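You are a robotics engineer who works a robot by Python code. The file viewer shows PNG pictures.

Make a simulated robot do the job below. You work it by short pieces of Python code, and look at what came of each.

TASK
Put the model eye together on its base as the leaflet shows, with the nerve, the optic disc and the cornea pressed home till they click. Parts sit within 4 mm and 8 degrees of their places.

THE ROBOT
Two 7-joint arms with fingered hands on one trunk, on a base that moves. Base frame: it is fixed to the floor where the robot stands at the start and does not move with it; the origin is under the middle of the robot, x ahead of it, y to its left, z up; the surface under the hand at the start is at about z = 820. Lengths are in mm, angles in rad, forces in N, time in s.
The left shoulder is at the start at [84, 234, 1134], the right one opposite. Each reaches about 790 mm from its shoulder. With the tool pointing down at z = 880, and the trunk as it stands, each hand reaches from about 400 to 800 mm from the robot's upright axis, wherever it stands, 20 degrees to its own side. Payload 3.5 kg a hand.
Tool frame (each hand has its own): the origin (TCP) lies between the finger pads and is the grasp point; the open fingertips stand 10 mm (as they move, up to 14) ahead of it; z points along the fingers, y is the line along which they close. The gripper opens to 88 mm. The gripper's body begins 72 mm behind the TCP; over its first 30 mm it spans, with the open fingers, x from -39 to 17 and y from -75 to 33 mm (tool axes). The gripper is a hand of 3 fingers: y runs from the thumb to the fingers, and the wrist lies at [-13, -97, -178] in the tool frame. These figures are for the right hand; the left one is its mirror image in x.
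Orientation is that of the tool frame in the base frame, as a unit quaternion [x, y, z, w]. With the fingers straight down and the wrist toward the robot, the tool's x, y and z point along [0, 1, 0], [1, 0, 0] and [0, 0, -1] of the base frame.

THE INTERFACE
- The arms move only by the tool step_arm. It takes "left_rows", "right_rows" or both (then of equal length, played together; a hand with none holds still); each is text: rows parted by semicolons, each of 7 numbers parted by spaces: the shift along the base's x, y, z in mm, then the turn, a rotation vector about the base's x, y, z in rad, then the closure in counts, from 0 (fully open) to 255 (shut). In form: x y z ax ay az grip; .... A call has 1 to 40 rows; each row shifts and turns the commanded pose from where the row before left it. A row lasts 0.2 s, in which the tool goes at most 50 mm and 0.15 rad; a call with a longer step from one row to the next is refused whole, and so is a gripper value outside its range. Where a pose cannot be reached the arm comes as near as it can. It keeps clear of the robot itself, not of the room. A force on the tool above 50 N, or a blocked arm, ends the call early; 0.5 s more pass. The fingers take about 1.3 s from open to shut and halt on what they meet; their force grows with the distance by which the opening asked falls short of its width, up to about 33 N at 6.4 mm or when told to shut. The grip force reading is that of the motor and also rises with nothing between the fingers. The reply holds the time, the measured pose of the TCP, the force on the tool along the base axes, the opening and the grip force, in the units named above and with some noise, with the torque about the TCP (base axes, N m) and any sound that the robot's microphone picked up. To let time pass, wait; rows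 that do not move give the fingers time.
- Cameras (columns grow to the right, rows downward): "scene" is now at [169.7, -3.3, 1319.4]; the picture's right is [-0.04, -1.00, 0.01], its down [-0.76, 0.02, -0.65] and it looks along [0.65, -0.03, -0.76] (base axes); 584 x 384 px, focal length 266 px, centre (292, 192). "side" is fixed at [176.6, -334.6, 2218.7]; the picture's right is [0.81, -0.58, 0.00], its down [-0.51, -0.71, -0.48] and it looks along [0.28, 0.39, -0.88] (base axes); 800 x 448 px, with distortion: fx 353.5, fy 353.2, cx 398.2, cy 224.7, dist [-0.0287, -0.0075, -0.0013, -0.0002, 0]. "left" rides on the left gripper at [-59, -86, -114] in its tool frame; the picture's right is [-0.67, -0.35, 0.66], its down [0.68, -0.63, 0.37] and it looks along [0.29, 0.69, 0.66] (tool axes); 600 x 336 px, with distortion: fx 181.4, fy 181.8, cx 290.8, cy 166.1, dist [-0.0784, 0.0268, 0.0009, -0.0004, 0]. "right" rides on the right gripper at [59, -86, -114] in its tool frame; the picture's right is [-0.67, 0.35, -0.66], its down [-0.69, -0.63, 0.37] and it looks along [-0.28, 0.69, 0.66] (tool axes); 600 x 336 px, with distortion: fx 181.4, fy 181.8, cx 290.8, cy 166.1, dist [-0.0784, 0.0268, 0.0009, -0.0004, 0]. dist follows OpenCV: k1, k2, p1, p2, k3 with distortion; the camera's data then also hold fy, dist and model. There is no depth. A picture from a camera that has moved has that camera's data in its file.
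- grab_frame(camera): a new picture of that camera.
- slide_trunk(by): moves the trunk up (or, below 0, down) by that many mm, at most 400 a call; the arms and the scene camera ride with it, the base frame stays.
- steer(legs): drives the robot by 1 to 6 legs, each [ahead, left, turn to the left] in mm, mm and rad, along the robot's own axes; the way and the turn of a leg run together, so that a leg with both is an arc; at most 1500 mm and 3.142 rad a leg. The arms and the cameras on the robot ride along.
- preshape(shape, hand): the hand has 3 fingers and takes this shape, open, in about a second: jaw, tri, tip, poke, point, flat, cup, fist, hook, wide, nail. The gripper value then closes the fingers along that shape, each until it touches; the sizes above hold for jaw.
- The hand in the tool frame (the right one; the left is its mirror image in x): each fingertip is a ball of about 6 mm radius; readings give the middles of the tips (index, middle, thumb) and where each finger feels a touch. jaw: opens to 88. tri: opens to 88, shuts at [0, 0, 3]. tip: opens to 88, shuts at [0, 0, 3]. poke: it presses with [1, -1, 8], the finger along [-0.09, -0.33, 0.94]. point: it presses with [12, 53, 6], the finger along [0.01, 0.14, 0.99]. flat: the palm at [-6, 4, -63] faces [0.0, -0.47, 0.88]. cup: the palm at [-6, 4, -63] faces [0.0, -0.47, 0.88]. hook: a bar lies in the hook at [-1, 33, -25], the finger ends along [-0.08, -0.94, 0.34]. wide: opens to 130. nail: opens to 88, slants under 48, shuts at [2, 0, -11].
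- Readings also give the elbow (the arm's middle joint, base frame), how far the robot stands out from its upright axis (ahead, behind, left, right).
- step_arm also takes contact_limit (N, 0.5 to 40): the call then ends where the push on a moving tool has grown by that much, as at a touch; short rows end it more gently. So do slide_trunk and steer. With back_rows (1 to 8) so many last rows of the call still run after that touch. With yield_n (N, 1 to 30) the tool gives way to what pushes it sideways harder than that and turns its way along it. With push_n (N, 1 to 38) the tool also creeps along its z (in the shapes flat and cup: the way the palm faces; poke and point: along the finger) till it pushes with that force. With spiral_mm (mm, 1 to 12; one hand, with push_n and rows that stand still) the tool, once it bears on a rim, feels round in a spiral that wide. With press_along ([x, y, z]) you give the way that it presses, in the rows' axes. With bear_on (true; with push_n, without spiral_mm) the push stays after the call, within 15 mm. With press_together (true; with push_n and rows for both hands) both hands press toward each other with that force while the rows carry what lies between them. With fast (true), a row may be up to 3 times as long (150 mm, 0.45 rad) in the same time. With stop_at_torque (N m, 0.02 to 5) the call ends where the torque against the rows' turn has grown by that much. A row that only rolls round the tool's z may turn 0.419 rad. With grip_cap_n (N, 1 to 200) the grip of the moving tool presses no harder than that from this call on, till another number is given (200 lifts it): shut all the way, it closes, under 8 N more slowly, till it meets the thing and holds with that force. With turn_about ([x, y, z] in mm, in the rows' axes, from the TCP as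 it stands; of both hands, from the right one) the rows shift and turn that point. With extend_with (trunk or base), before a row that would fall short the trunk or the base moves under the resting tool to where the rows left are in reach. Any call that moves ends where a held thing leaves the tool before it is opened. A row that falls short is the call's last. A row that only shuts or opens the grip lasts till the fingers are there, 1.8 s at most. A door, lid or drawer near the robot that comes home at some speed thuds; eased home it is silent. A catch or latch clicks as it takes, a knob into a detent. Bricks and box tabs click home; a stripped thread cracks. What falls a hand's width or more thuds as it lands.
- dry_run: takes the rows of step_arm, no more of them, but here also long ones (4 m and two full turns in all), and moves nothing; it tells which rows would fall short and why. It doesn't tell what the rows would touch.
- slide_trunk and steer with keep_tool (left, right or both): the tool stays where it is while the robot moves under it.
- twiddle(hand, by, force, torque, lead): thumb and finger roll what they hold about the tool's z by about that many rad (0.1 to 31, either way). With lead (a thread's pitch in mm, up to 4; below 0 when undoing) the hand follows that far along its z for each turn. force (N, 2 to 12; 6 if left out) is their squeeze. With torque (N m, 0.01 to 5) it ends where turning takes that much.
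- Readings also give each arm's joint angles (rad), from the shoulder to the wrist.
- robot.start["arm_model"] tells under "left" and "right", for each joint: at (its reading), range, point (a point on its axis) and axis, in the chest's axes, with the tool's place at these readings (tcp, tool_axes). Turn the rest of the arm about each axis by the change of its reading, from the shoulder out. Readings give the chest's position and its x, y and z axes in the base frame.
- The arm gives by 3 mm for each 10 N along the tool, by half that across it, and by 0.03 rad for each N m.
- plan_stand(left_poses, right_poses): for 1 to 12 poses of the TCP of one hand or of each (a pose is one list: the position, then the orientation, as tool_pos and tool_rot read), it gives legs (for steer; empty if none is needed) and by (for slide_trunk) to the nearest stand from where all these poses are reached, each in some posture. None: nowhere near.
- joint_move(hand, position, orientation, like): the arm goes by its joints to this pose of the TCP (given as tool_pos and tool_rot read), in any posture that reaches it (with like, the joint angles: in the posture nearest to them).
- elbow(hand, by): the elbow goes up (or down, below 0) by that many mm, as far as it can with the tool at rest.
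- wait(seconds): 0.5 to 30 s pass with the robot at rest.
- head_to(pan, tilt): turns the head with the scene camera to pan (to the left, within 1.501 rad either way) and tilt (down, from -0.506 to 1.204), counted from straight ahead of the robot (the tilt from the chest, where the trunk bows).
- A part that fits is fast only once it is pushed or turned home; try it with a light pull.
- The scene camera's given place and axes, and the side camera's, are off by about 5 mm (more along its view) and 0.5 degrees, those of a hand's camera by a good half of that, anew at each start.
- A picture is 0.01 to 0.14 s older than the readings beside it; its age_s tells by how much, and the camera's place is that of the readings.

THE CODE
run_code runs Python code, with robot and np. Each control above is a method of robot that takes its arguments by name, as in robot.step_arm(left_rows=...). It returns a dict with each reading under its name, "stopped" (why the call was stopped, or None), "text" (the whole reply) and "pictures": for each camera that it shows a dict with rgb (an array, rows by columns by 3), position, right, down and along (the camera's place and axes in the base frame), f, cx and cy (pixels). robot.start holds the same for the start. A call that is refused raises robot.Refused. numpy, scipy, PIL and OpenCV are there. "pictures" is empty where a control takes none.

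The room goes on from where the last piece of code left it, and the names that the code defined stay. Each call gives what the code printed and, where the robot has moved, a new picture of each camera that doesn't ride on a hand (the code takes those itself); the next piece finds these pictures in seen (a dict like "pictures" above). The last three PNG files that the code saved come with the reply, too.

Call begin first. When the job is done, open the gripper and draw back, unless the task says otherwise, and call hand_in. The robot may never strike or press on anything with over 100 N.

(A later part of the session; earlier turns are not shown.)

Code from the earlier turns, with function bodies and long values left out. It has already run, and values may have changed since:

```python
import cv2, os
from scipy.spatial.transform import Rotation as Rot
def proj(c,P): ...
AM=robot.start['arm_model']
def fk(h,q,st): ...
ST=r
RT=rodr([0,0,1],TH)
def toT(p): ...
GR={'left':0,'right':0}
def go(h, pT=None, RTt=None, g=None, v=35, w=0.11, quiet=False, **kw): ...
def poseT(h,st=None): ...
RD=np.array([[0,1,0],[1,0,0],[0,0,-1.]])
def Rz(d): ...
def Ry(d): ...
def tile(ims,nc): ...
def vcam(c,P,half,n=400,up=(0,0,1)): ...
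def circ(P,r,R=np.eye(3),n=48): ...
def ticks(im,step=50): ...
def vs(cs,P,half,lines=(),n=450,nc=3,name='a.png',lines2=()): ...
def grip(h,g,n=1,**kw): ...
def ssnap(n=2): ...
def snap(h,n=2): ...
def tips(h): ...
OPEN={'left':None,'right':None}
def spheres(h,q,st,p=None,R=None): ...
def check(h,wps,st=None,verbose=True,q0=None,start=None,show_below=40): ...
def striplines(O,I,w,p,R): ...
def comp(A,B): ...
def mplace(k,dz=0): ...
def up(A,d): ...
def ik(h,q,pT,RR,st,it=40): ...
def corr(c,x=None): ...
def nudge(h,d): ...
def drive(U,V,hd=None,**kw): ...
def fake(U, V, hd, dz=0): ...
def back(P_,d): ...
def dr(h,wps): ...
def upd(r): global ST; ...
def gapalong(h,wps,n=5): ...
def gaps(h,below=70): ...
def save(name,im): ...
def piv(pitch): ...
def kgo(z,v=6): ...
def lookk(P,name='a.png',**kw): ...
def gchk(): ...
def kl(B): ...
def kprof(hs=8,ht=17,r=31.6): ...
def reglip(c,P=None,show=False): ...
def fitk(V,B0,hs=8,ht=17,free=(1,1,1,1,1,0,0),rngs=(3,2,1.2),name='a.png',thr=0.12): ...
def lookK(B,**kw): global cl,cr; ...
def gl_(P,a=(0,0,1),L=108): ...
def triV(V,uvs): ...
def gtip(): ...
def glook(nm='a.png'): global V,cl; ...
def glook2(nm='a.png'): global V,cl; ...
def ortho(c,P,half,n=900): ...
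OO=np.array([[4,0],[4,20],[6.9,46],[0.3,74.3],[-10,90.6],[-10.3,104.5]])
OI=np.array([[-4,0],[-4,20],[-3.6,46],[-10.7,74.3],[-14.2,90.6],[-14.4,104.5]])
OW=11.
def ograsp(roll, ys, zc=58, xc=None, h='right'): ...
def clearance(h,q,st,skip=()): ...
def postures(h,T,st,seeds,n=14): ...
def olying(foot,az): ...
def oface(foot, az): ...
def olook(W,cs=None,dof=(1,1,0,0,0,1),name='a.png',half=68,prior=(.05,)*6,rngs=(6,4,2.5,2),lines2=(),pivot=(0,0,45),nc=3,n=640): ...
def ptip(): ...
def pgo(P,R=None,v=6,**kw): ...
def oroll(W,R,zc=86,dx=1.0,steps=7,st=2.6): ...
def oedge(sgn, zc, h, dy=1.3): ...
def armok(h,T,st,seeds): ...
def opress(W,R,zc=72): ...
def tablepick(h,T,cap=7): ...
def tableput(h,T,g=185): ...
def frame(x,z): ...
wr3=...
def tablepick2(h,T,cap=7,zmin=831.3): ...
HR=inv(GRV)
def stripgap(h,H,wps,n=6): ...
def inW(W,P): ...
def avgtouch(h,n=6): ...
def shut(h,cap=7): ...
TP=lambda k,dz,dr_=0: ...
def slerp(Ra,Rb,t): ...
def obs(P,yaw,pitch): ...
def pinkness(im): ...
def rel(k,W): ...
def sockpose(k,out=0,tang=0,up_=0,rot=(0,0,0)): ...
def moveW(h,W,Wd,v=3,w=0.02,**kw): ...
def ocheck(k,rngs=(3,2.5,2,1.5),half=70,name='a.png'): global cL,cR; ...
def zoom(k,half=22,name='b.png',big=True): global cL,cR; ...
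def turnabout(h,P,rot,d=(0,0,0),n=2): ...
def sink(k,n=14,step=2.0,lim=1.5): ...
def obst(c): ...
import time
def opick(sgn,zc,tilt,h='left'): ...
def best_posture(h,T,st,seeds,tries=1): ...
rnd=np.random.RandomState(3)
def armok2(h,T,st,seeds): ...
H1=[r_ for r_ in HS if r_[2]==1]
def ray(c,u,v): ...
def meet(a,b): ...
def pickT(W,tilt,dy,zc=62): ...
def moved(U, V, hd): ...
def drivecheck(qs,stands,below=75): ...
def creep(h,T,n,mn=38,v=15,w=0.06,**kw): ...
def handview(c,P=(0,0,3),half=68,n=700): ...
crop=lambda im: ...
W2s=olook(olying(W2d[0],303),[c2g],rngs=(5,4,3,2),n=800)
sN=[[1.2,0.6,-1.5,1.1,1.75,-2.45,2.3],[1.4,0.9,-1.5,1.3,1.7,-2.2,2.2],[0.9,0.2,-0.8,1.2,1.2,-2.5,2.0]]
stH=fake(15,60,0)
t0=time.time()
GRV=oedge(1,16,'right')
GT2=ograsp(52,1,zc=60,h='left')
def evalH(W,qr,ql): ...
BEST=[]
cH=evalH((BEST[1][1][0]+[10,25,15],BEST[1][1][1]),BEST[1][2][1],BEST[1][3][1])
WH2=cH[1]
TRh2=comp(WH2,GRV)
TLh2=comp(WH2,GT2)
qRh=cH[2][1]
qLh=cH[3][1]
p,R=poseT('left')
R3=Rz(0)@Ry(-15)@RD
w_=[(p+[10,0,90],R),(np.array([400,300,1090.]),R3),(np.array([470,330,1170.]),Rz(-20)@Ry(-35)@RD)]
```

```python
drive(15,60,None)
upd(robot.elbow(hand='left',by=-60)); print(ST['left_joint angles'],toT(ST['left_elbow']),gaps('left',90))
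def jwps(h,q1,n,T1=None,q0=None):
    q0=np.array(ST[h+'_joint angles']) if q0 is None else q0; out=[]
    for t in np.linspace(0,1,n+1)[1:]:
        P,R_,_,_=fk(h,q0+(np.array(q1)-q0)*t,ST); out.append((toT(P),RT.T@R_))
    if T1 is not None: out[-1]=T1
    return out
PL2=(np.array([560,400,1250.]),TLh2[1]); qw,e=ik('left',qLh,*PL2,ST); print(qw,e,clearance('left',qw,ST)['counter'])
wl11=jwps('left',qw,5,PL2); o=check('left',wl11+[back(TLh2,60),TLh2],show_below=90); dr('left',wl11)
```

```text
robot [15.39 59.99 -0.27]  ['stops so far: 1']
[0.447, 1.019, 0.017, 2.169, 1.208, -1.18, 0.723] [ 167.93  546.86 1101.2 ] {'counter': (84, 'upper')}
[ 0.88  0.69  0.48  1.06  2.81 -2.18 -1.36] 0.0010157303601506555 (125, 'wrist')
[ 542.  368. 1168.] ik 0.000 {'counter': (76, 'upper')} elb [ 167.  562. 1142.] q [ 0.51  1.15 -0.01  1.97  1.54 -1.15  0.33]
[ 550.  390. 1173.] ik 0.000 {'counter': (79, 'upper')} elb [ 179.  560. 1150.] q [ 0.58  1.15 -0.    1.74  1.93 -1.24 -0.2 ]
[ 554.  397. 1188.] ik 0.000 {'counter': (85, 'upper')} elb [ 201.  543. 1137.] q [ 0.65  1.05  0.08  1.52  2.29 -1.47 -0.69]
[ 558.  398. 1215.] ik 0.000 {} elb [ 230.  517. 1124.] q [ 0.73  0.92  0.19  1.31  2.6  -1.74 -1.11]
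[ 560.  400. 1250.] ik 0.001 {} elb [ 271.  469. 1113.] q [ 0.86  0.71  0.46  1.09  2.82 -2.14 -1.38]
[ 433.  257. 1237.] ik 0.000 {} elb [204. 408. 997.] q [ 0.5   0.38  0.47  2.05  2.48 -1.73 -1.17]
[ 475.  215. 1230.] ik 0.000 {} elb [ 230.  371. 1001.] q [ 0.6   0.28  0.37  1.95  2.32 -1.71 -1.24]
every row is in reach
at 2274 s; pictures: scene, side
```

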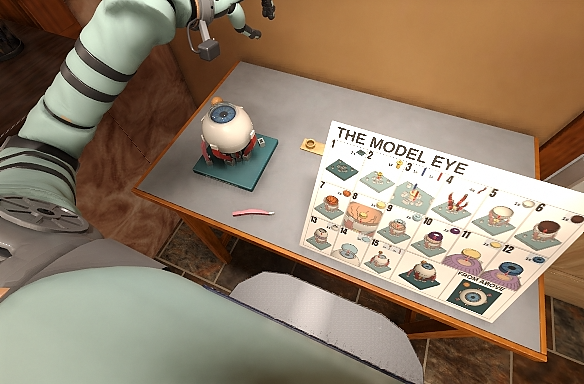

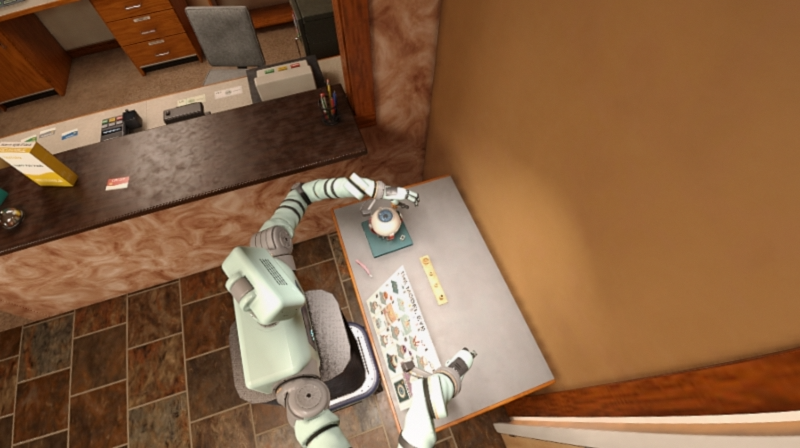

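```python
GR['left']=170
for x_ in wl11[:3]: creep('left',x_,1,v=20,w=0.09,mn=40)
TR=comp(W2s,GRV); print(TR[0],np.degrees(np.arctan2(TR[1][1,1],TR[1][0,1])))
GR['right']=170
wr6=[(np.array([450,60,1230.]),wr3[0][1]),(np.array([410,260,1130.]),Rz(35)@RD),(np.array([325,315,965.]),TR[1]),up(TR,40)]
o=check('right',wr6+[TR],show_below=70); dr('right',wr6+[TR]); gapalong('right',wr6)
```

```text
[ 544.  369. 1167.] [ 0.51  1.15 -0.01  1.96  1.53 -1.15  0.33] [ 170.  563. 1142.] {'counter': (79, 'upper')} 1232.9
[ 550.  389. 1172.] [ 0.58  1.15  0.01  1.74  1.94 -1.25 -0.2 ] [ 184.  560. 1148.] {} 1232.9
[ 555.  398. 1188.] [ 0.64  1.05  0.09  1.53  2.29 -1.47 -0.68] [ 204.  545. 1137.] {} 1232.9
[300.02 331.12 829.8 ] 31.60042981002213
[ 450.   60. 1230.] ik 0.000 {} elb [ 334. -297. 1305.] q [ 1.62  0.85 -0.92  2.05  1.71 -1.64  1.46]
[ 410.  260. 1130.] ik 0.000 {'leaflet': (68, 'finger')} elb [ 352.  -92. 1283.] q [ 1.77  0.17 -1.17  1.54  1.57 -1.65  1.65]
[325. 315. 965.] ik 0.000 {} elb [ 318.  -21. 1196.] q [ 1.59 -0.16 -1.47  1.46  1.23 -1.57  1.98]
[300. 331. 870.] ik 0.000 {'sock': (62, 'finger'), 'ftable': (40, 'finger')} elb [ 283.    4. 1144.] q [ 1.44 -0.32 -1.66  1.24  1.04 -1.41  1.99]
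[300. 331. 830.] ik 0.002 {'table': (57, 'knuckle'), 'sock': (54, 'finger'), 'ftable': (0, 'finger')} elb [ 262.   -0. 1101.] q [ 1.25 -0.36 -1.65  1.12  0.88 -1.37  1.89]
right hand would fall short: row 4, 5 (row 4: the arm would meet the robot's body; short by 23.0 mm and 0.0 rad; no clear posture reaches the last pose from here; it does with the base 71.0 mm ahead and 71.0 to the left; it does with the tool turned by [0.244,
min gap (84, 'upper', 'cam', [325.0, 315.0, 965.0])
at 2278 s; pictures: scene, side
```

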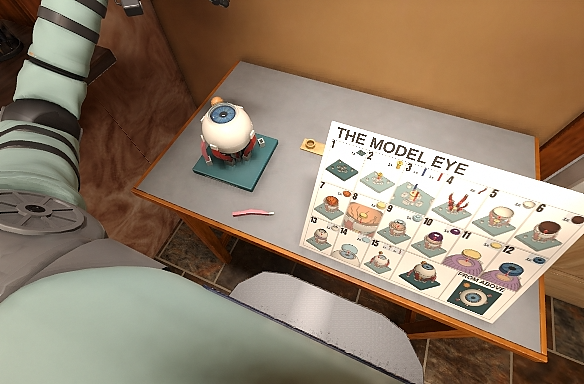

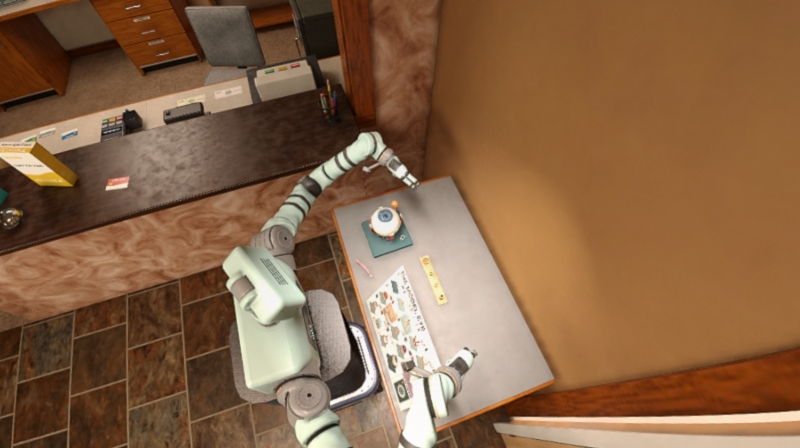

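```python
upd(robot.elbow(hand='left',by=-45)); print(ST['left_joint angles'],toT(ST['left_elbow']),gaps('left',100))
drivecheck({h:ST[h+'_joint angles'] for h in ('left','right')},[(-20,80,0),(-48,100,0)],below=90)
drive(-48,100,None); print(gaps('left',90))
wr6=[(np.array([410,80,1230.]),wr3[0][1]),(np.array([390,265,1130.]),Rz(35)@RD),(np.array([320,315,965.]),TR[1]),up(TR,40)]
o=check('right',wr6+[TR],show_below=70); dr('right',wr6+[TR]); gapalong('right',wr6)
```

```text
[0.719, 0.759, 0.375, 1.545, 2.143, -1.878, -0.463] [ 240.34  489.26 1090.3 ] {}
(-20, 80, 0) {'left': {}, 'right': {}} [ 205.  509. 1092.] [ 513.  419. 1191.]
(-48, 100, 0) {'left': {}, 'right': {}} [ 177.  529. 1092.] [ 485.  439. 1191.]
robot [-46.27 100.53   0.07]  ['stops so far: 1']
{}
[ 410.   80. 1230.] ik 0.000 {} elb [ 261. -271. 1295.] q [ 1.56  0.89 -0.88  1.99  1.71 -1.6   1.33]
[ 390.  265. 1130.] ik 0.000 {} elb [ 294.  -86. 1271.] q [ 1.69  0.27 -1.13  1.54  1.56 -1.61  1.5 ]
[320. 315. 965.] ik 0.000 {} elb [ 272.  -31. 1181.] q [ 1.49  0.01 -1.41  1.5   1.17 -1.53  1.8 ]
[300. 331. 870.] ik 0.000 {'sock': (62, 'finger'), 'ftable': (40, 'finger')} elb [ 243.   -8. 1129.] q [ 1.34 -0.13 -1.56  1.31  0.96 -1.37  1.81]
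[300. 331. 830.] ik 0.002 {'table': (57, 'knuckle'), 'sock': (54, 'finger'), 'ftable': (0, 'finger')} elb [ 230.   -2. 1110.] q [ 1.27 -0.18 -1.63  1.2   0.88 -1.26  1.79]
every row is in reach
min gap (104, 'upper', 'cam', [320.0, 315.0, 965.0])
at 2281 s; pictures: scene, side
```

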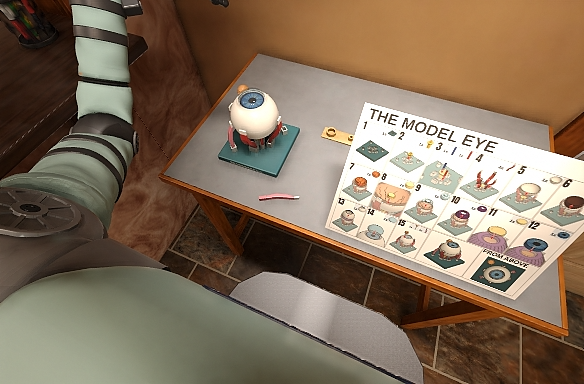

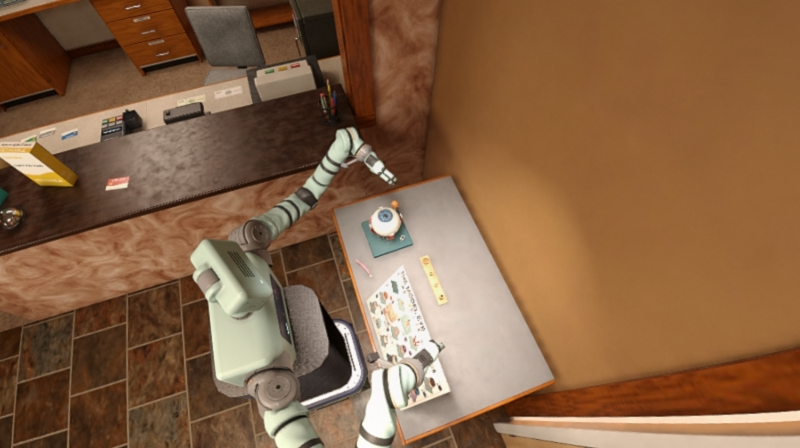

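```python
for x_ in wr6: creep('right',x_,1,v=25,w=0.09,mn=35)
cR=snap('right',3)
Wa=(W2s[0]+W2s[1][:,2]*3,W2s[1])
vs([cR],W2s[0]+W2s[1]@[0,0,45],65,lines=striplines(OO,OI,OW,*Wa),lines2=[circ(t,6) for t in tips('right')],n=900)
```

```text
[ 413.   76. 1227.] [ 1.58  0.9  -0.89  2.    1.71 -1.6   1.34] [ 266. -275. 1293.] {} 1229.7
[ 390.  265. 1129.] [ 1.7   0.27 -1.14  1.54  1.56 -1.62  1.51] [ 298.  -84. 1270.] {} 1230.9
[321. 316. 966.] [ 1.49  0.01 -1.41  1.51  1.17 -1.53  1.82] [ 279.  -33. 1182.] {'mS': (79, 'finger'), 'eye': (79, 'finger')} 1231.1
[300. 331. 869.] [ 1.36 -0.14 -1.59  1.31  0.97 -1.36  1.84] [ 249.   -5. 1133.] {'sock': (61, 'finger'), 'mS': (74, 'finger')} 1232.7
at 2291 s; pictures: scene, side, a.png
```

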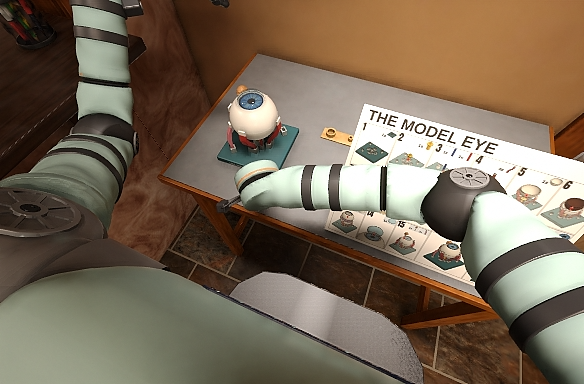

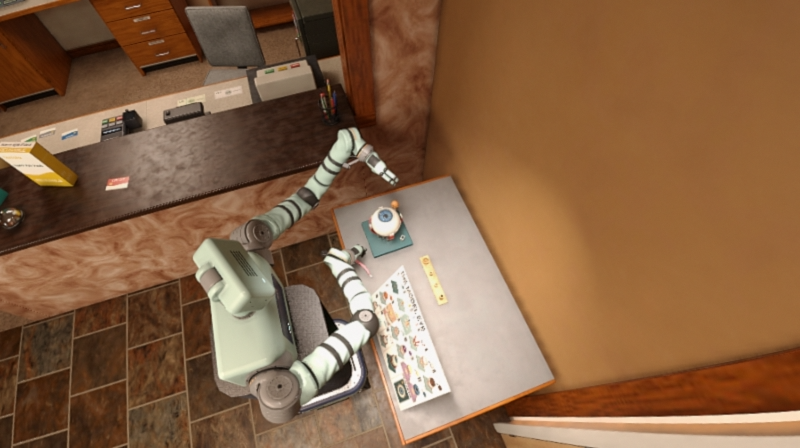

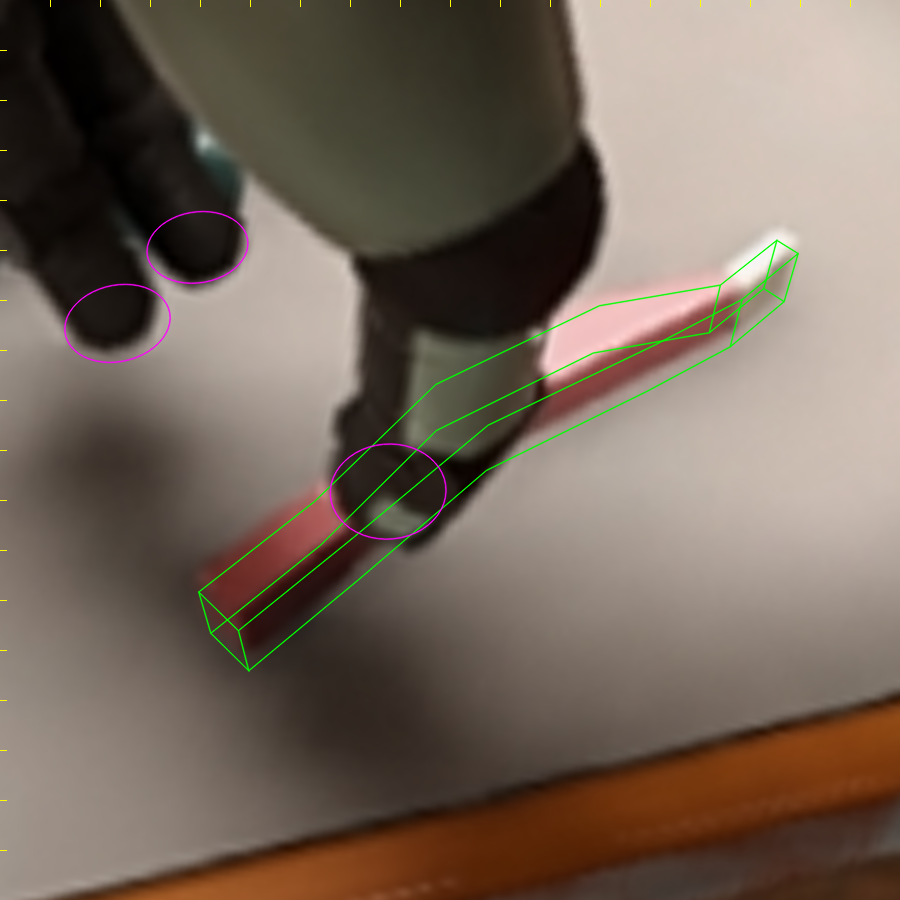

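```python
Wa2=(Wa[0]+Wa[1]@[1.2,0,1.0],Wa[1]); TR=comp(Wa2,GRV)
go('right',*up(TR,15),v=7,w=0.05,quiet=True,contact_limit=2.5)
tablepick2('right',TR); avgtouch('right',3)
Wg=comp(poseT('right'),HR); cR=snap('right',3)
vs([cR],Wg[0]+Wg[1]@[0,0,45],65,lines=striplines(OO,OI,OW,*Wg),lines2=[circ(t,6) for t in tips('right')],n=800)
```

```text
touch [303.83 328.45 828.8 ] [0.06 0.56 1.1 ]
at [ 0.57 -0.   -0.5 ] [-0.03 -0.12 -0.02] None
5.1 7.0 [[5.9, 7.1, 3.9], [-8.2, 7.1, 3.3], [0.3, -10.0, 2.4]] [[5.8, 2.9, 2.9], [-9.4, 2.6, 2.6], [-0.3, -6.4, 2.1]]
5.1 7.0 [[5.7, 5.9, 4.3], [-8.2, 7.1, 3.3], [0.3, -10.0, 2.4]] [[6.5, 3.3, 3.0], [-9.5, 2.8, 2.5], [-0.6, -6.1, 2.0]]
3 tips [[5.7, 5.9, 4.3], [-8.2, 7.1, 3.3], [0.3, -10.0, 2.4]] touch-tip [[0.4, -3.1, -1.4], [-1.8, -3.5, -0.4], [-0.4, 4.2, -0.6]] 5.1 7.4
at 2303 s; pictures: scene, side, a.png
```

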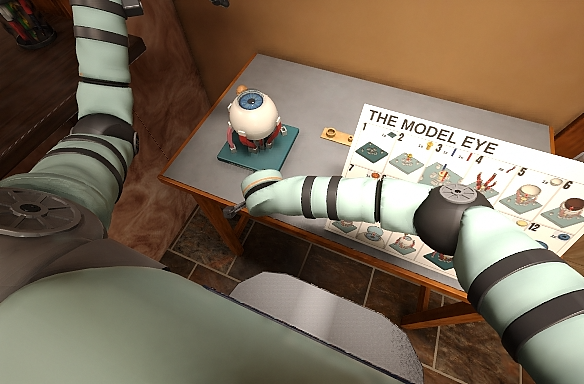

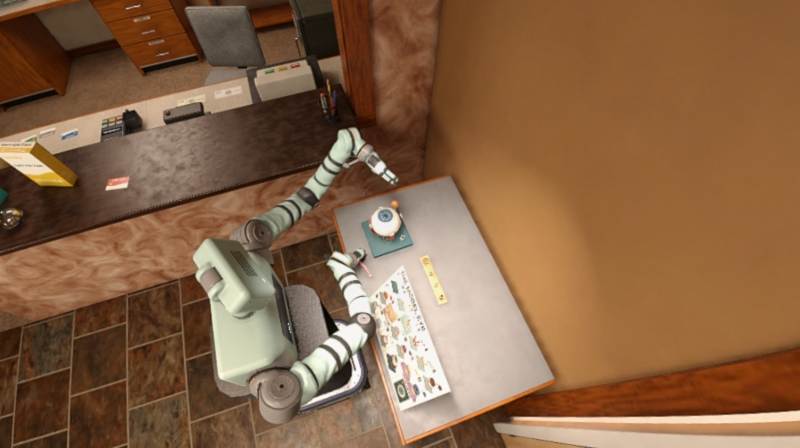

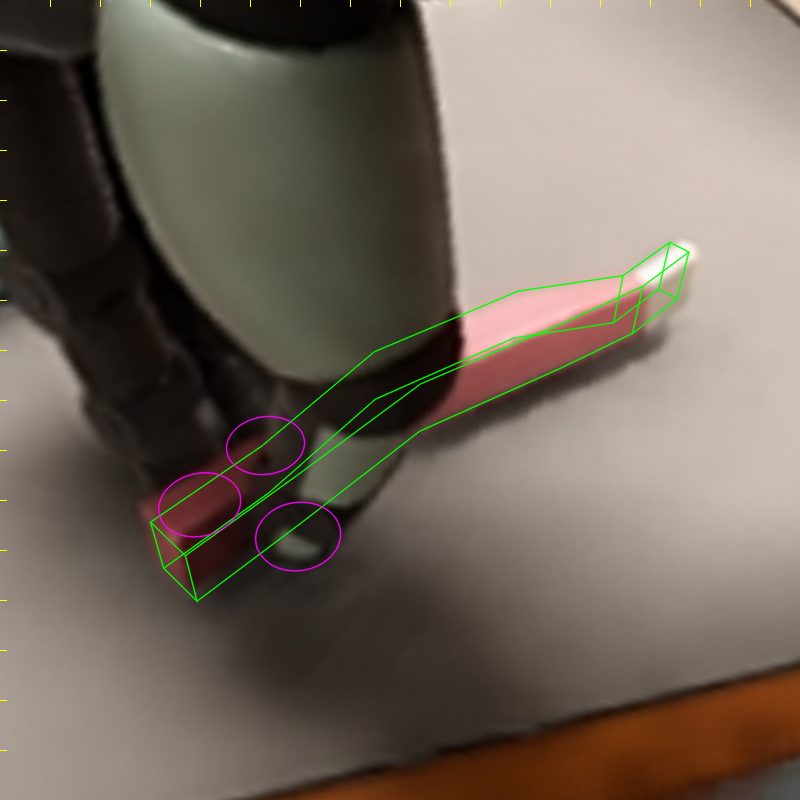

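```python
p,R=poseT('right')
for x_ in [(p+[0,0,50],R),(np.array([320,310,980.]),R),(np.array([370,270,1160.]),Rz(30)@Ry(-10)@RD)]: creep('right',x_,1,v=16,w=0.07,mn=35)
WH3=(WH2[0]+[-61,40,0],WH2[1]); TRh2=comp(WH3,GRV); TLh2=comp(WH3,GT2)
qRh,e=ik('right',qRh,*TRh2,ST); print(qRh,e)
wr7=jwps('right',qRh,7,TRh2); o=check('right',wr7,show_below=80); dr('right',wr7); gapalong('right',wr7,n=2); stripgap('right',HR,wr7); print(ST.get('right_touch'))
```

```text
[305. 329. 888.] [ 1.36 -0.11 -1.53  1.35  1.   -1.42  1.81] [ 253.  -13. 1134.] {'sock': (77, 'finger')} 1232.9
[321. 311. 980.] [ 1.56  0.04 -1.42  1.55  1.24 -1.54  1.86] [ 283.  -33. 1201.] {} 1232.0
[ 368.  269. 1161.] [ 1.78  0.32 -1.19  1.74  1.44 -1.66  1.83] [ 300.  -91. 1301.] {} 1232.8
[ 1.75  0.69 -1.31  1.66  2.25 -0.82 -1.84] 3.0744983331177026e-05
[ 363.  248. 1148.] ik 0.000 {} elb [ 299. -103. 1296.] q [ 1.75  0.36 -1.17  1.74  1.55 -1.59  1.32]
[ 365.  230. 1141.] ik 0.000 {} elb [ 301. -117. 1283.] q [ 1.7   0.39 -1.12  1.72  1.65 -1.55  0.8 ]
[ 371.  219. 1140.] ik 0.000 {} elb [ 303. -130. 1265.] q [ 1.63  0.41 -1.06  1.71  1.74 -1.52  0.31]
[ 379.  215. 1145.] ik 0.000 {} elb [ 303. -141. 1245.] q [ 1.55  0.42 -0.98  1.7   1.82 -1.51 -0.16]
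[ 390.  216. 1155.] ik 0.002 {} elb [ 302. -150. 1224.] q [ 1.47  0.42 -0.88  1.69  1.87 -1.51 -0.62]
[ 403.  220. 1173.] ik 0.002 {} elb [ 299. -156. 1202.] q [ 1.4   0.41 -0.77  1.67  1.9  -1.5  -1.05]
[ 419.  223. 1197.] ik 0.000 {} elb [ 295. -158. 1181.] q [ 1.32  0.39 -0.66  1.66  1.91 -1.5  -1.48]
every row is in reach
min gap (159, 'finger', 'finger', [365.0, 258.0, 1154.0])
strip gaps {}
[[5.1, 2.6, 3.3], [-10.4, 1.8, 3.0], [-1.4, -6.3, 2.2]]
at 2309 s; pictures: scene, side
```

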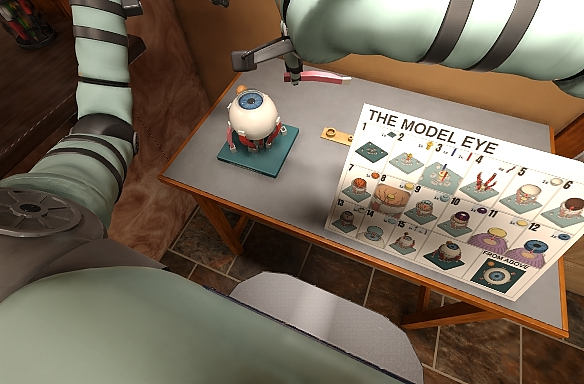

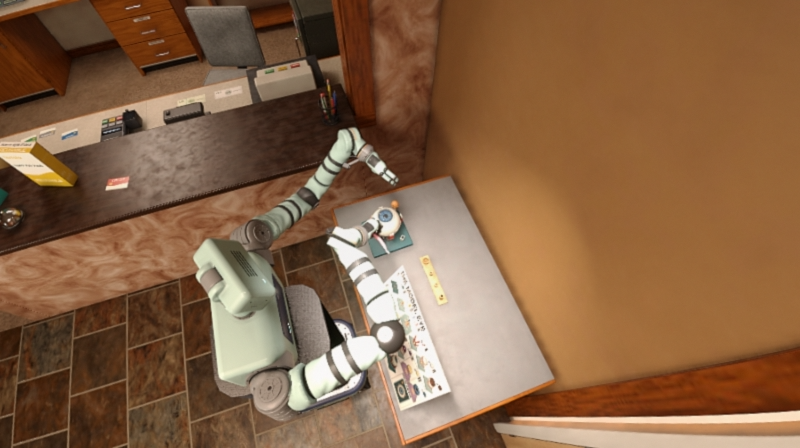

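```python
for x_ in wr7: creep('right',x_,1,v=16,w=0.08,mn=40)
print(ST.get('right_touch'),ST['right_opening'])
Wg=comp(poseT('right'),HR); TLh2=comp(Wg,GT2)
p,R=poseT('left'); B=back(TLh2,60)
wl12=[((p+B[0])/2+[0,0,10],slerp(R,B[1],.7)),B]
o=check('left',wl12+[TLh2],show_below=90); dr('left',wl12+[back(TLh2,20)]); gapalong('left',wl12); gapalong('left',wl12+[TLh2])
```

```text
[ 364.  249. 1148.] [ 1.75  0.36 -1.17  1.74  1.55 -1.59  1.31] [ 300. -107. 1295.] {} 1232.8
[ 363.  229. 1142.] [ 1.7   0.39 -1.13  1.74  1.64 -1.54  0.82] [ 303. -118. 1283.] {} 1232.8
[ 372.  221. 1139.] [ 1.64  0.41 -1.07  1.7   1.74 -1.51  0.31] [ 305. -133. 1268.] {} 1232.8
[ 381.  216. 1146.] [ 1.56  0.43 -0.99  1.7   1.82 -1.5  -0.16] [ 299. -146. 1248.] {} 1232.8
[ 389.  214. 1154.] [ 1.48  0.43 -0.9   1.7   1.87 -1.49 -0.61] [ 303. -155. 1228.] {} 1232.8
[ 403.  222. 1172.] [ 1.4   0.41 -0.78  1.67  1.9  -1.5  -1.05] [ 300. -159. 1204.] {} 1232.5
[ 418.  222. 1199.] [ 1.33  0.39 -0.67  1.66  1.91 -1.49 -1.48] [ 298. -160. 1182.] {} 1232.5
[[4.7, 1.9, 3.3], [-8.6, 2.2, 3.6], [0.4, -5.9, 2.7]] 3.9
[ 432.  367. 1224.] ik 0.000 {} elb [ 172.  471. 1028.] q [ 0.62  0.48  0.56  1.81  2.41 -1.9  -0.92]
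[ 371.  297. 1238.] ik 0.000 {} elb [161. 419. 995.] q [ 0.57  0.28  0.55  2.06  2.48 -1.88 -1.04]
[ 413.  254. 1232.] ik 0.000 {} elb [ 183.  379. 1001.] q [ 0.65  0.16  0.47  1.97  2.32 -1.89 -1.12]
every row is in reach
min gap (57, 'finger', 'finger', [371.0, 297.0, 1238.0])
min gap (23, 'finger', 'finger', [413.0, 254.0, 1232.0])
at 2321 s; pictures: scene, side
```

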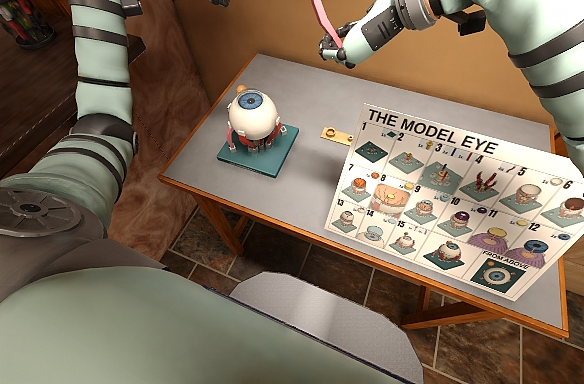

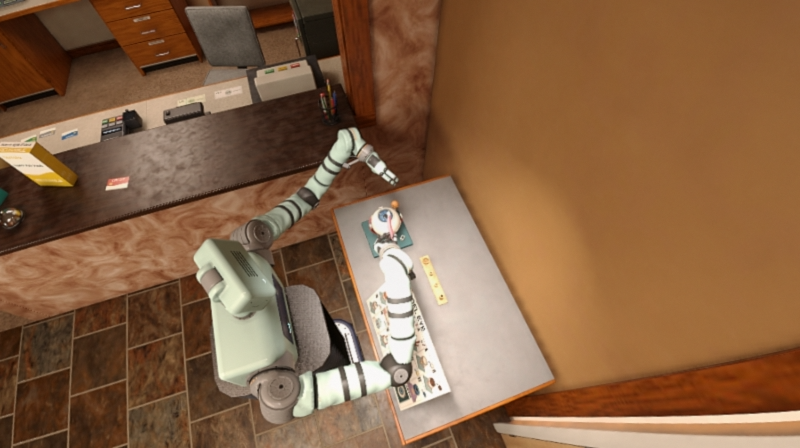

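```python
def handstrip(h,wps,W,n=5):
    p0,R0=poseT(h); Wp=[]
    for p,R in wps:
        Wp+=[(p0+(p-p0)*t,slerp(R0,R,t)) for t in np.linspace(0,1,n+1)[1:]]; p0,R0=p,R
    zz=np.linspace(0,104,14); P=np.c_[np.interp(zz,OO[:,1],(OO[:,0]+OI[:,0])/2),0*zz,zz]@W[1].T+W[0]
    print('hand-strip gaps',[round(min(np.linalg.norm(P-c,axis=1).min()-r_-6 for c,r_,nm in spheres(h,q,ST))) for e,b,q in check(h,Wp,verbose=False)])
GR['left']=165; handstrip('left',wl12+[back(TLh2,40)],Wg)
for x_ in wl12+[back(TLh2,40)]: creep('left',x_,1,v=14,w=0.07,mn=40)
upd(robot.head_to(pan=0.4,tilt=0.6))
cR=snap('right',3); cL=snap('left',3); cS=ssnap(3); Wg=comp(poseT('right'),HR)
vs([cR,cL,cS],Wg[0]+Wg[1]@[0,0,52],70,lines=striplines(OO,OI,OW,*Wg),lines2=[circ(t,6) for t in tips('left')],n=650)
```

```text
hand-strip gaps [126, 109, 94, 82, 70, 56, 44, 38, 39, 47, 44, 41, 38, 34, 31]
[ 431.  366. 1223.] [ 0.61  0.48  0.56  1.82  2.41 -1.89 -0.92] [ 169.  470. 1026.] {} 1232.8
[ 371.  296. 1239.] [ 0.56  0.28  0.55  2.06  2.48 -1.88 -1.05] [162. 418. 995.] {} 1233.3
[ 385.  282. 1237.] [ 0.59  0.25  0.51  2.03  2.42 -1.88 -1.08] [168. 407. 996.] {} 1233.3
at 2329 s; pictures: scene, side, a.png
```

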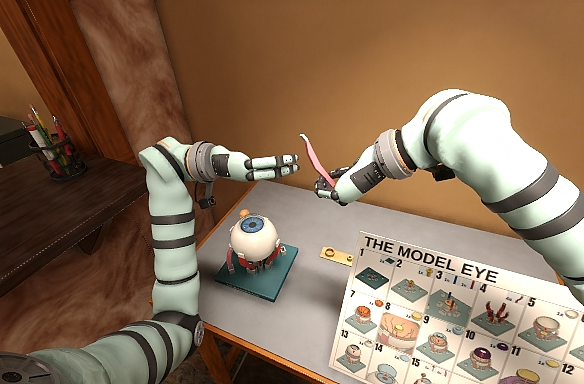

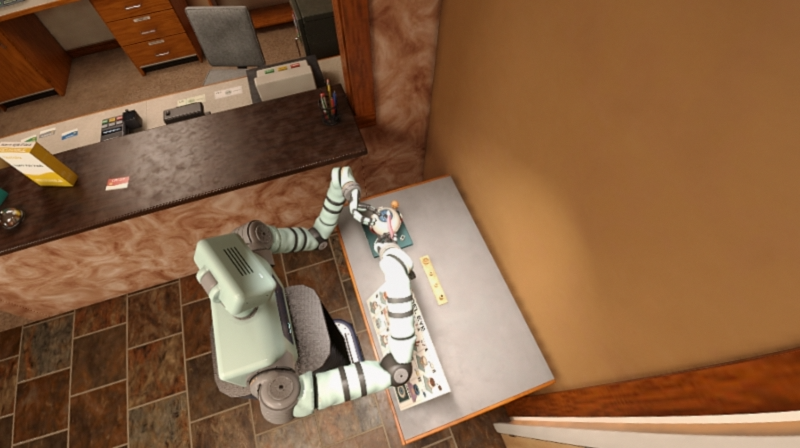

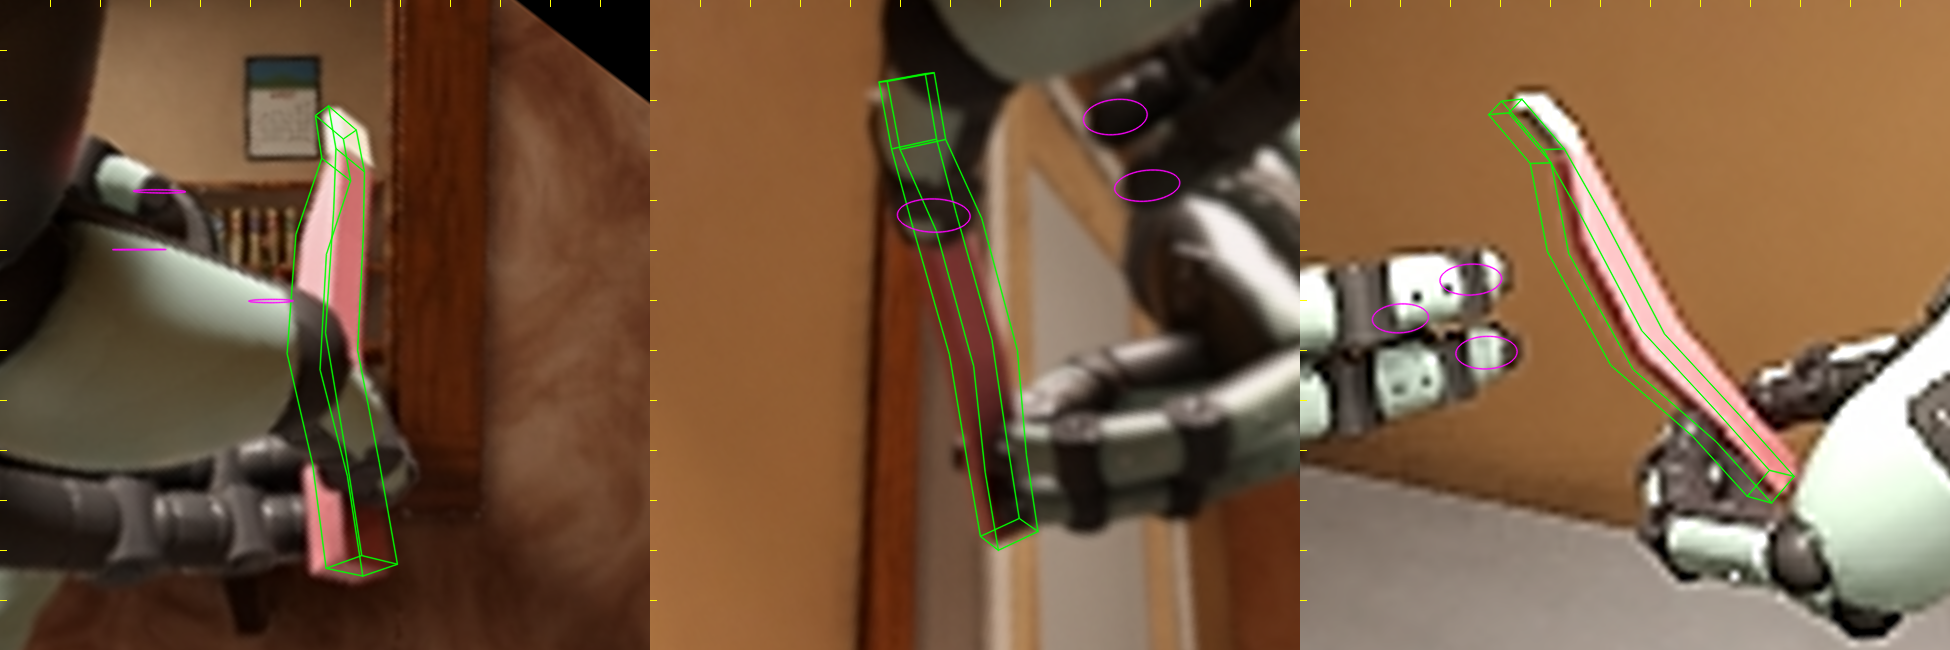

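```python
Wg=comp(poseT('right'),HR); T1=comp(Wg,GT2)
go('left',*back(T1,14),v=6,w=0.04,quiet=True,contact_limit=2.5)
go('left',*T1,v=4,w=0.04,quiet=True,contact_limit=2.5); grip('left',190,3); print(ST.get('left_touch'))
def hcheck(W,half=45):
    global cR,cL,cS
    cR=snap('right',3); cL=snap('left',3); cS=ssnap(3)
    vs([cR,cL,cS],W[0]+W[1]@[-2,0,60],half,lines=striplines(OO,OI,OW,*W),n=650,name='b.png')
    V=[vcam(corr(c),W[0]+W[1]@[-2,0,60],half,650) for c in (cR,cL,cS)]
    for v in V:
        v['im']=np.ascontiguousarray(v['rgb'].copy())
        for t in tips('left'): u=proj(v,t).ravel(); cv2.circle(v['im'],(int(u[0]),int(u[1])),4,(255,0,255),-1)
    save('a.png',tile([ticks(v['im']) for v in V],3)); print(inW(W,tips('left')))
hcheck(Wg)
```

```text
None
[[  2.3   16.83  53.84]
 [ -8.12  16.3   64.87]
 [ -0.94 -18.18  58.5 ]]
at 2333 s; pictures: scene, side, b.png, a.png
```

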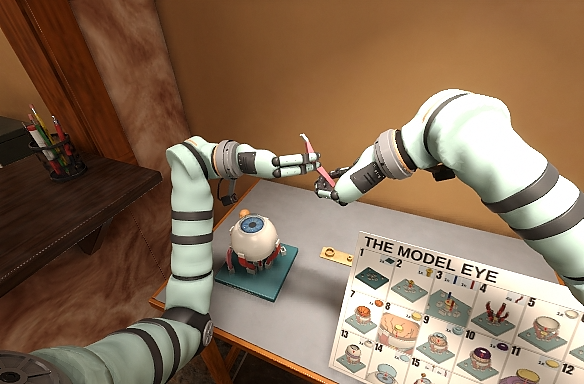

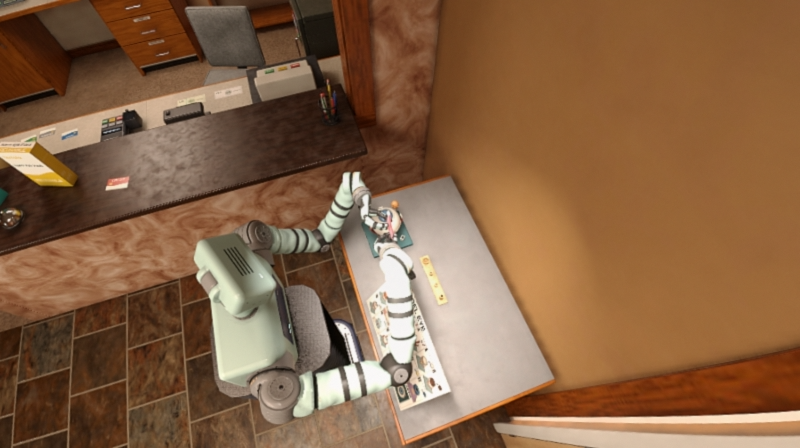

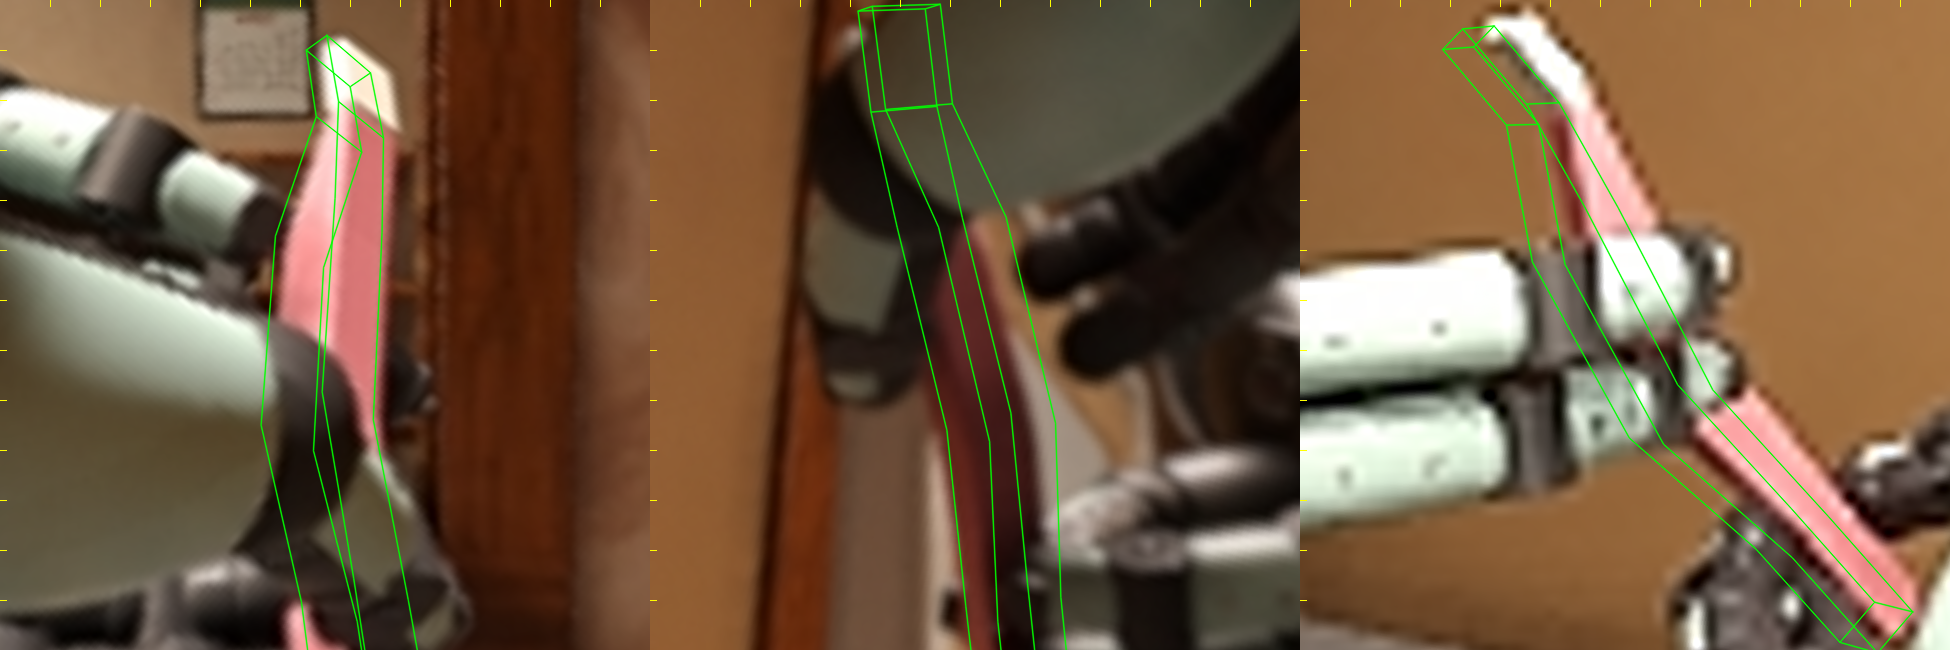

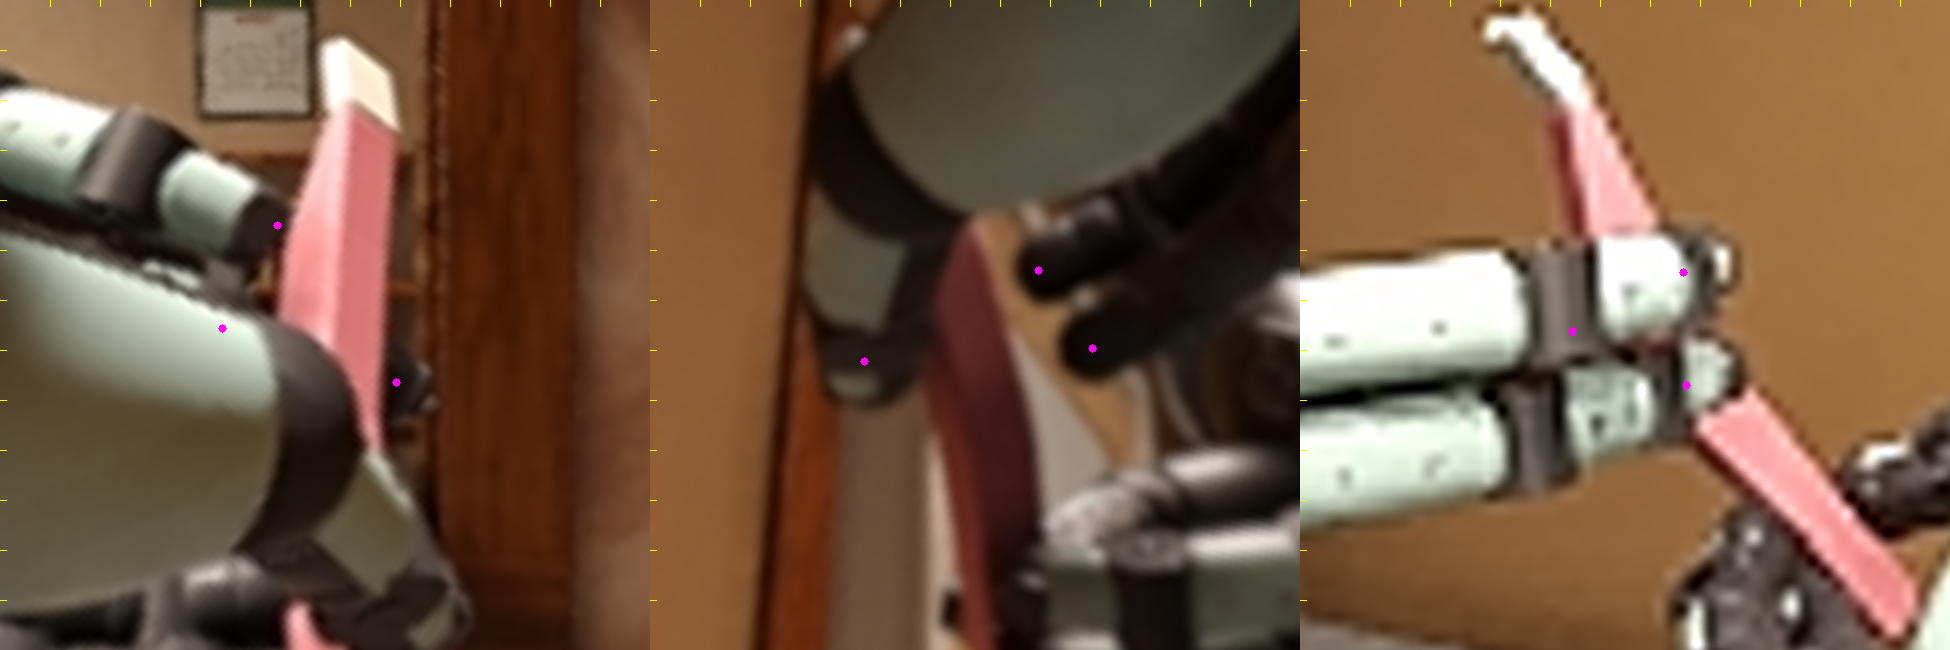

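```python
nudge('left',Wg[1]@[-2.0,-0.2,0]); print(inW(Wg,tips('left')))
shut('left'); avgtouch('left'); print(toT(ST['left_mean force']),ST.get('right_touch'))
hcheck(Wg)
```

```text
[[  0.92  16.66  54.13]
 [ -9.5   16.14  65.16]
 [ -2.32 -18.34  58.78]]
6 tips [[-4.1, 9.9, 3.4], [10.5, 10.2, 3.7], [-0.3, -11.3, 1.8]] touch-tip [[-0.6, -3.7, -0.3], [-0.5, -5.1, 0.2], [0.4, 4.5, 0.3]] 7.8 6.6
[0.17 0.39 0.2 ] [[4.3, 2.3, 3.8], [-9.2, 2.0, 2.6], [-0.2, -5.1, 2.3]]
[[ -0.58   9.21  54.49]
 [ -9.75   9.49  65.85]
 [ -1.54 -11.99  58.52]]
at 2339 s; pictures: scene, side, b.png, a.png
```

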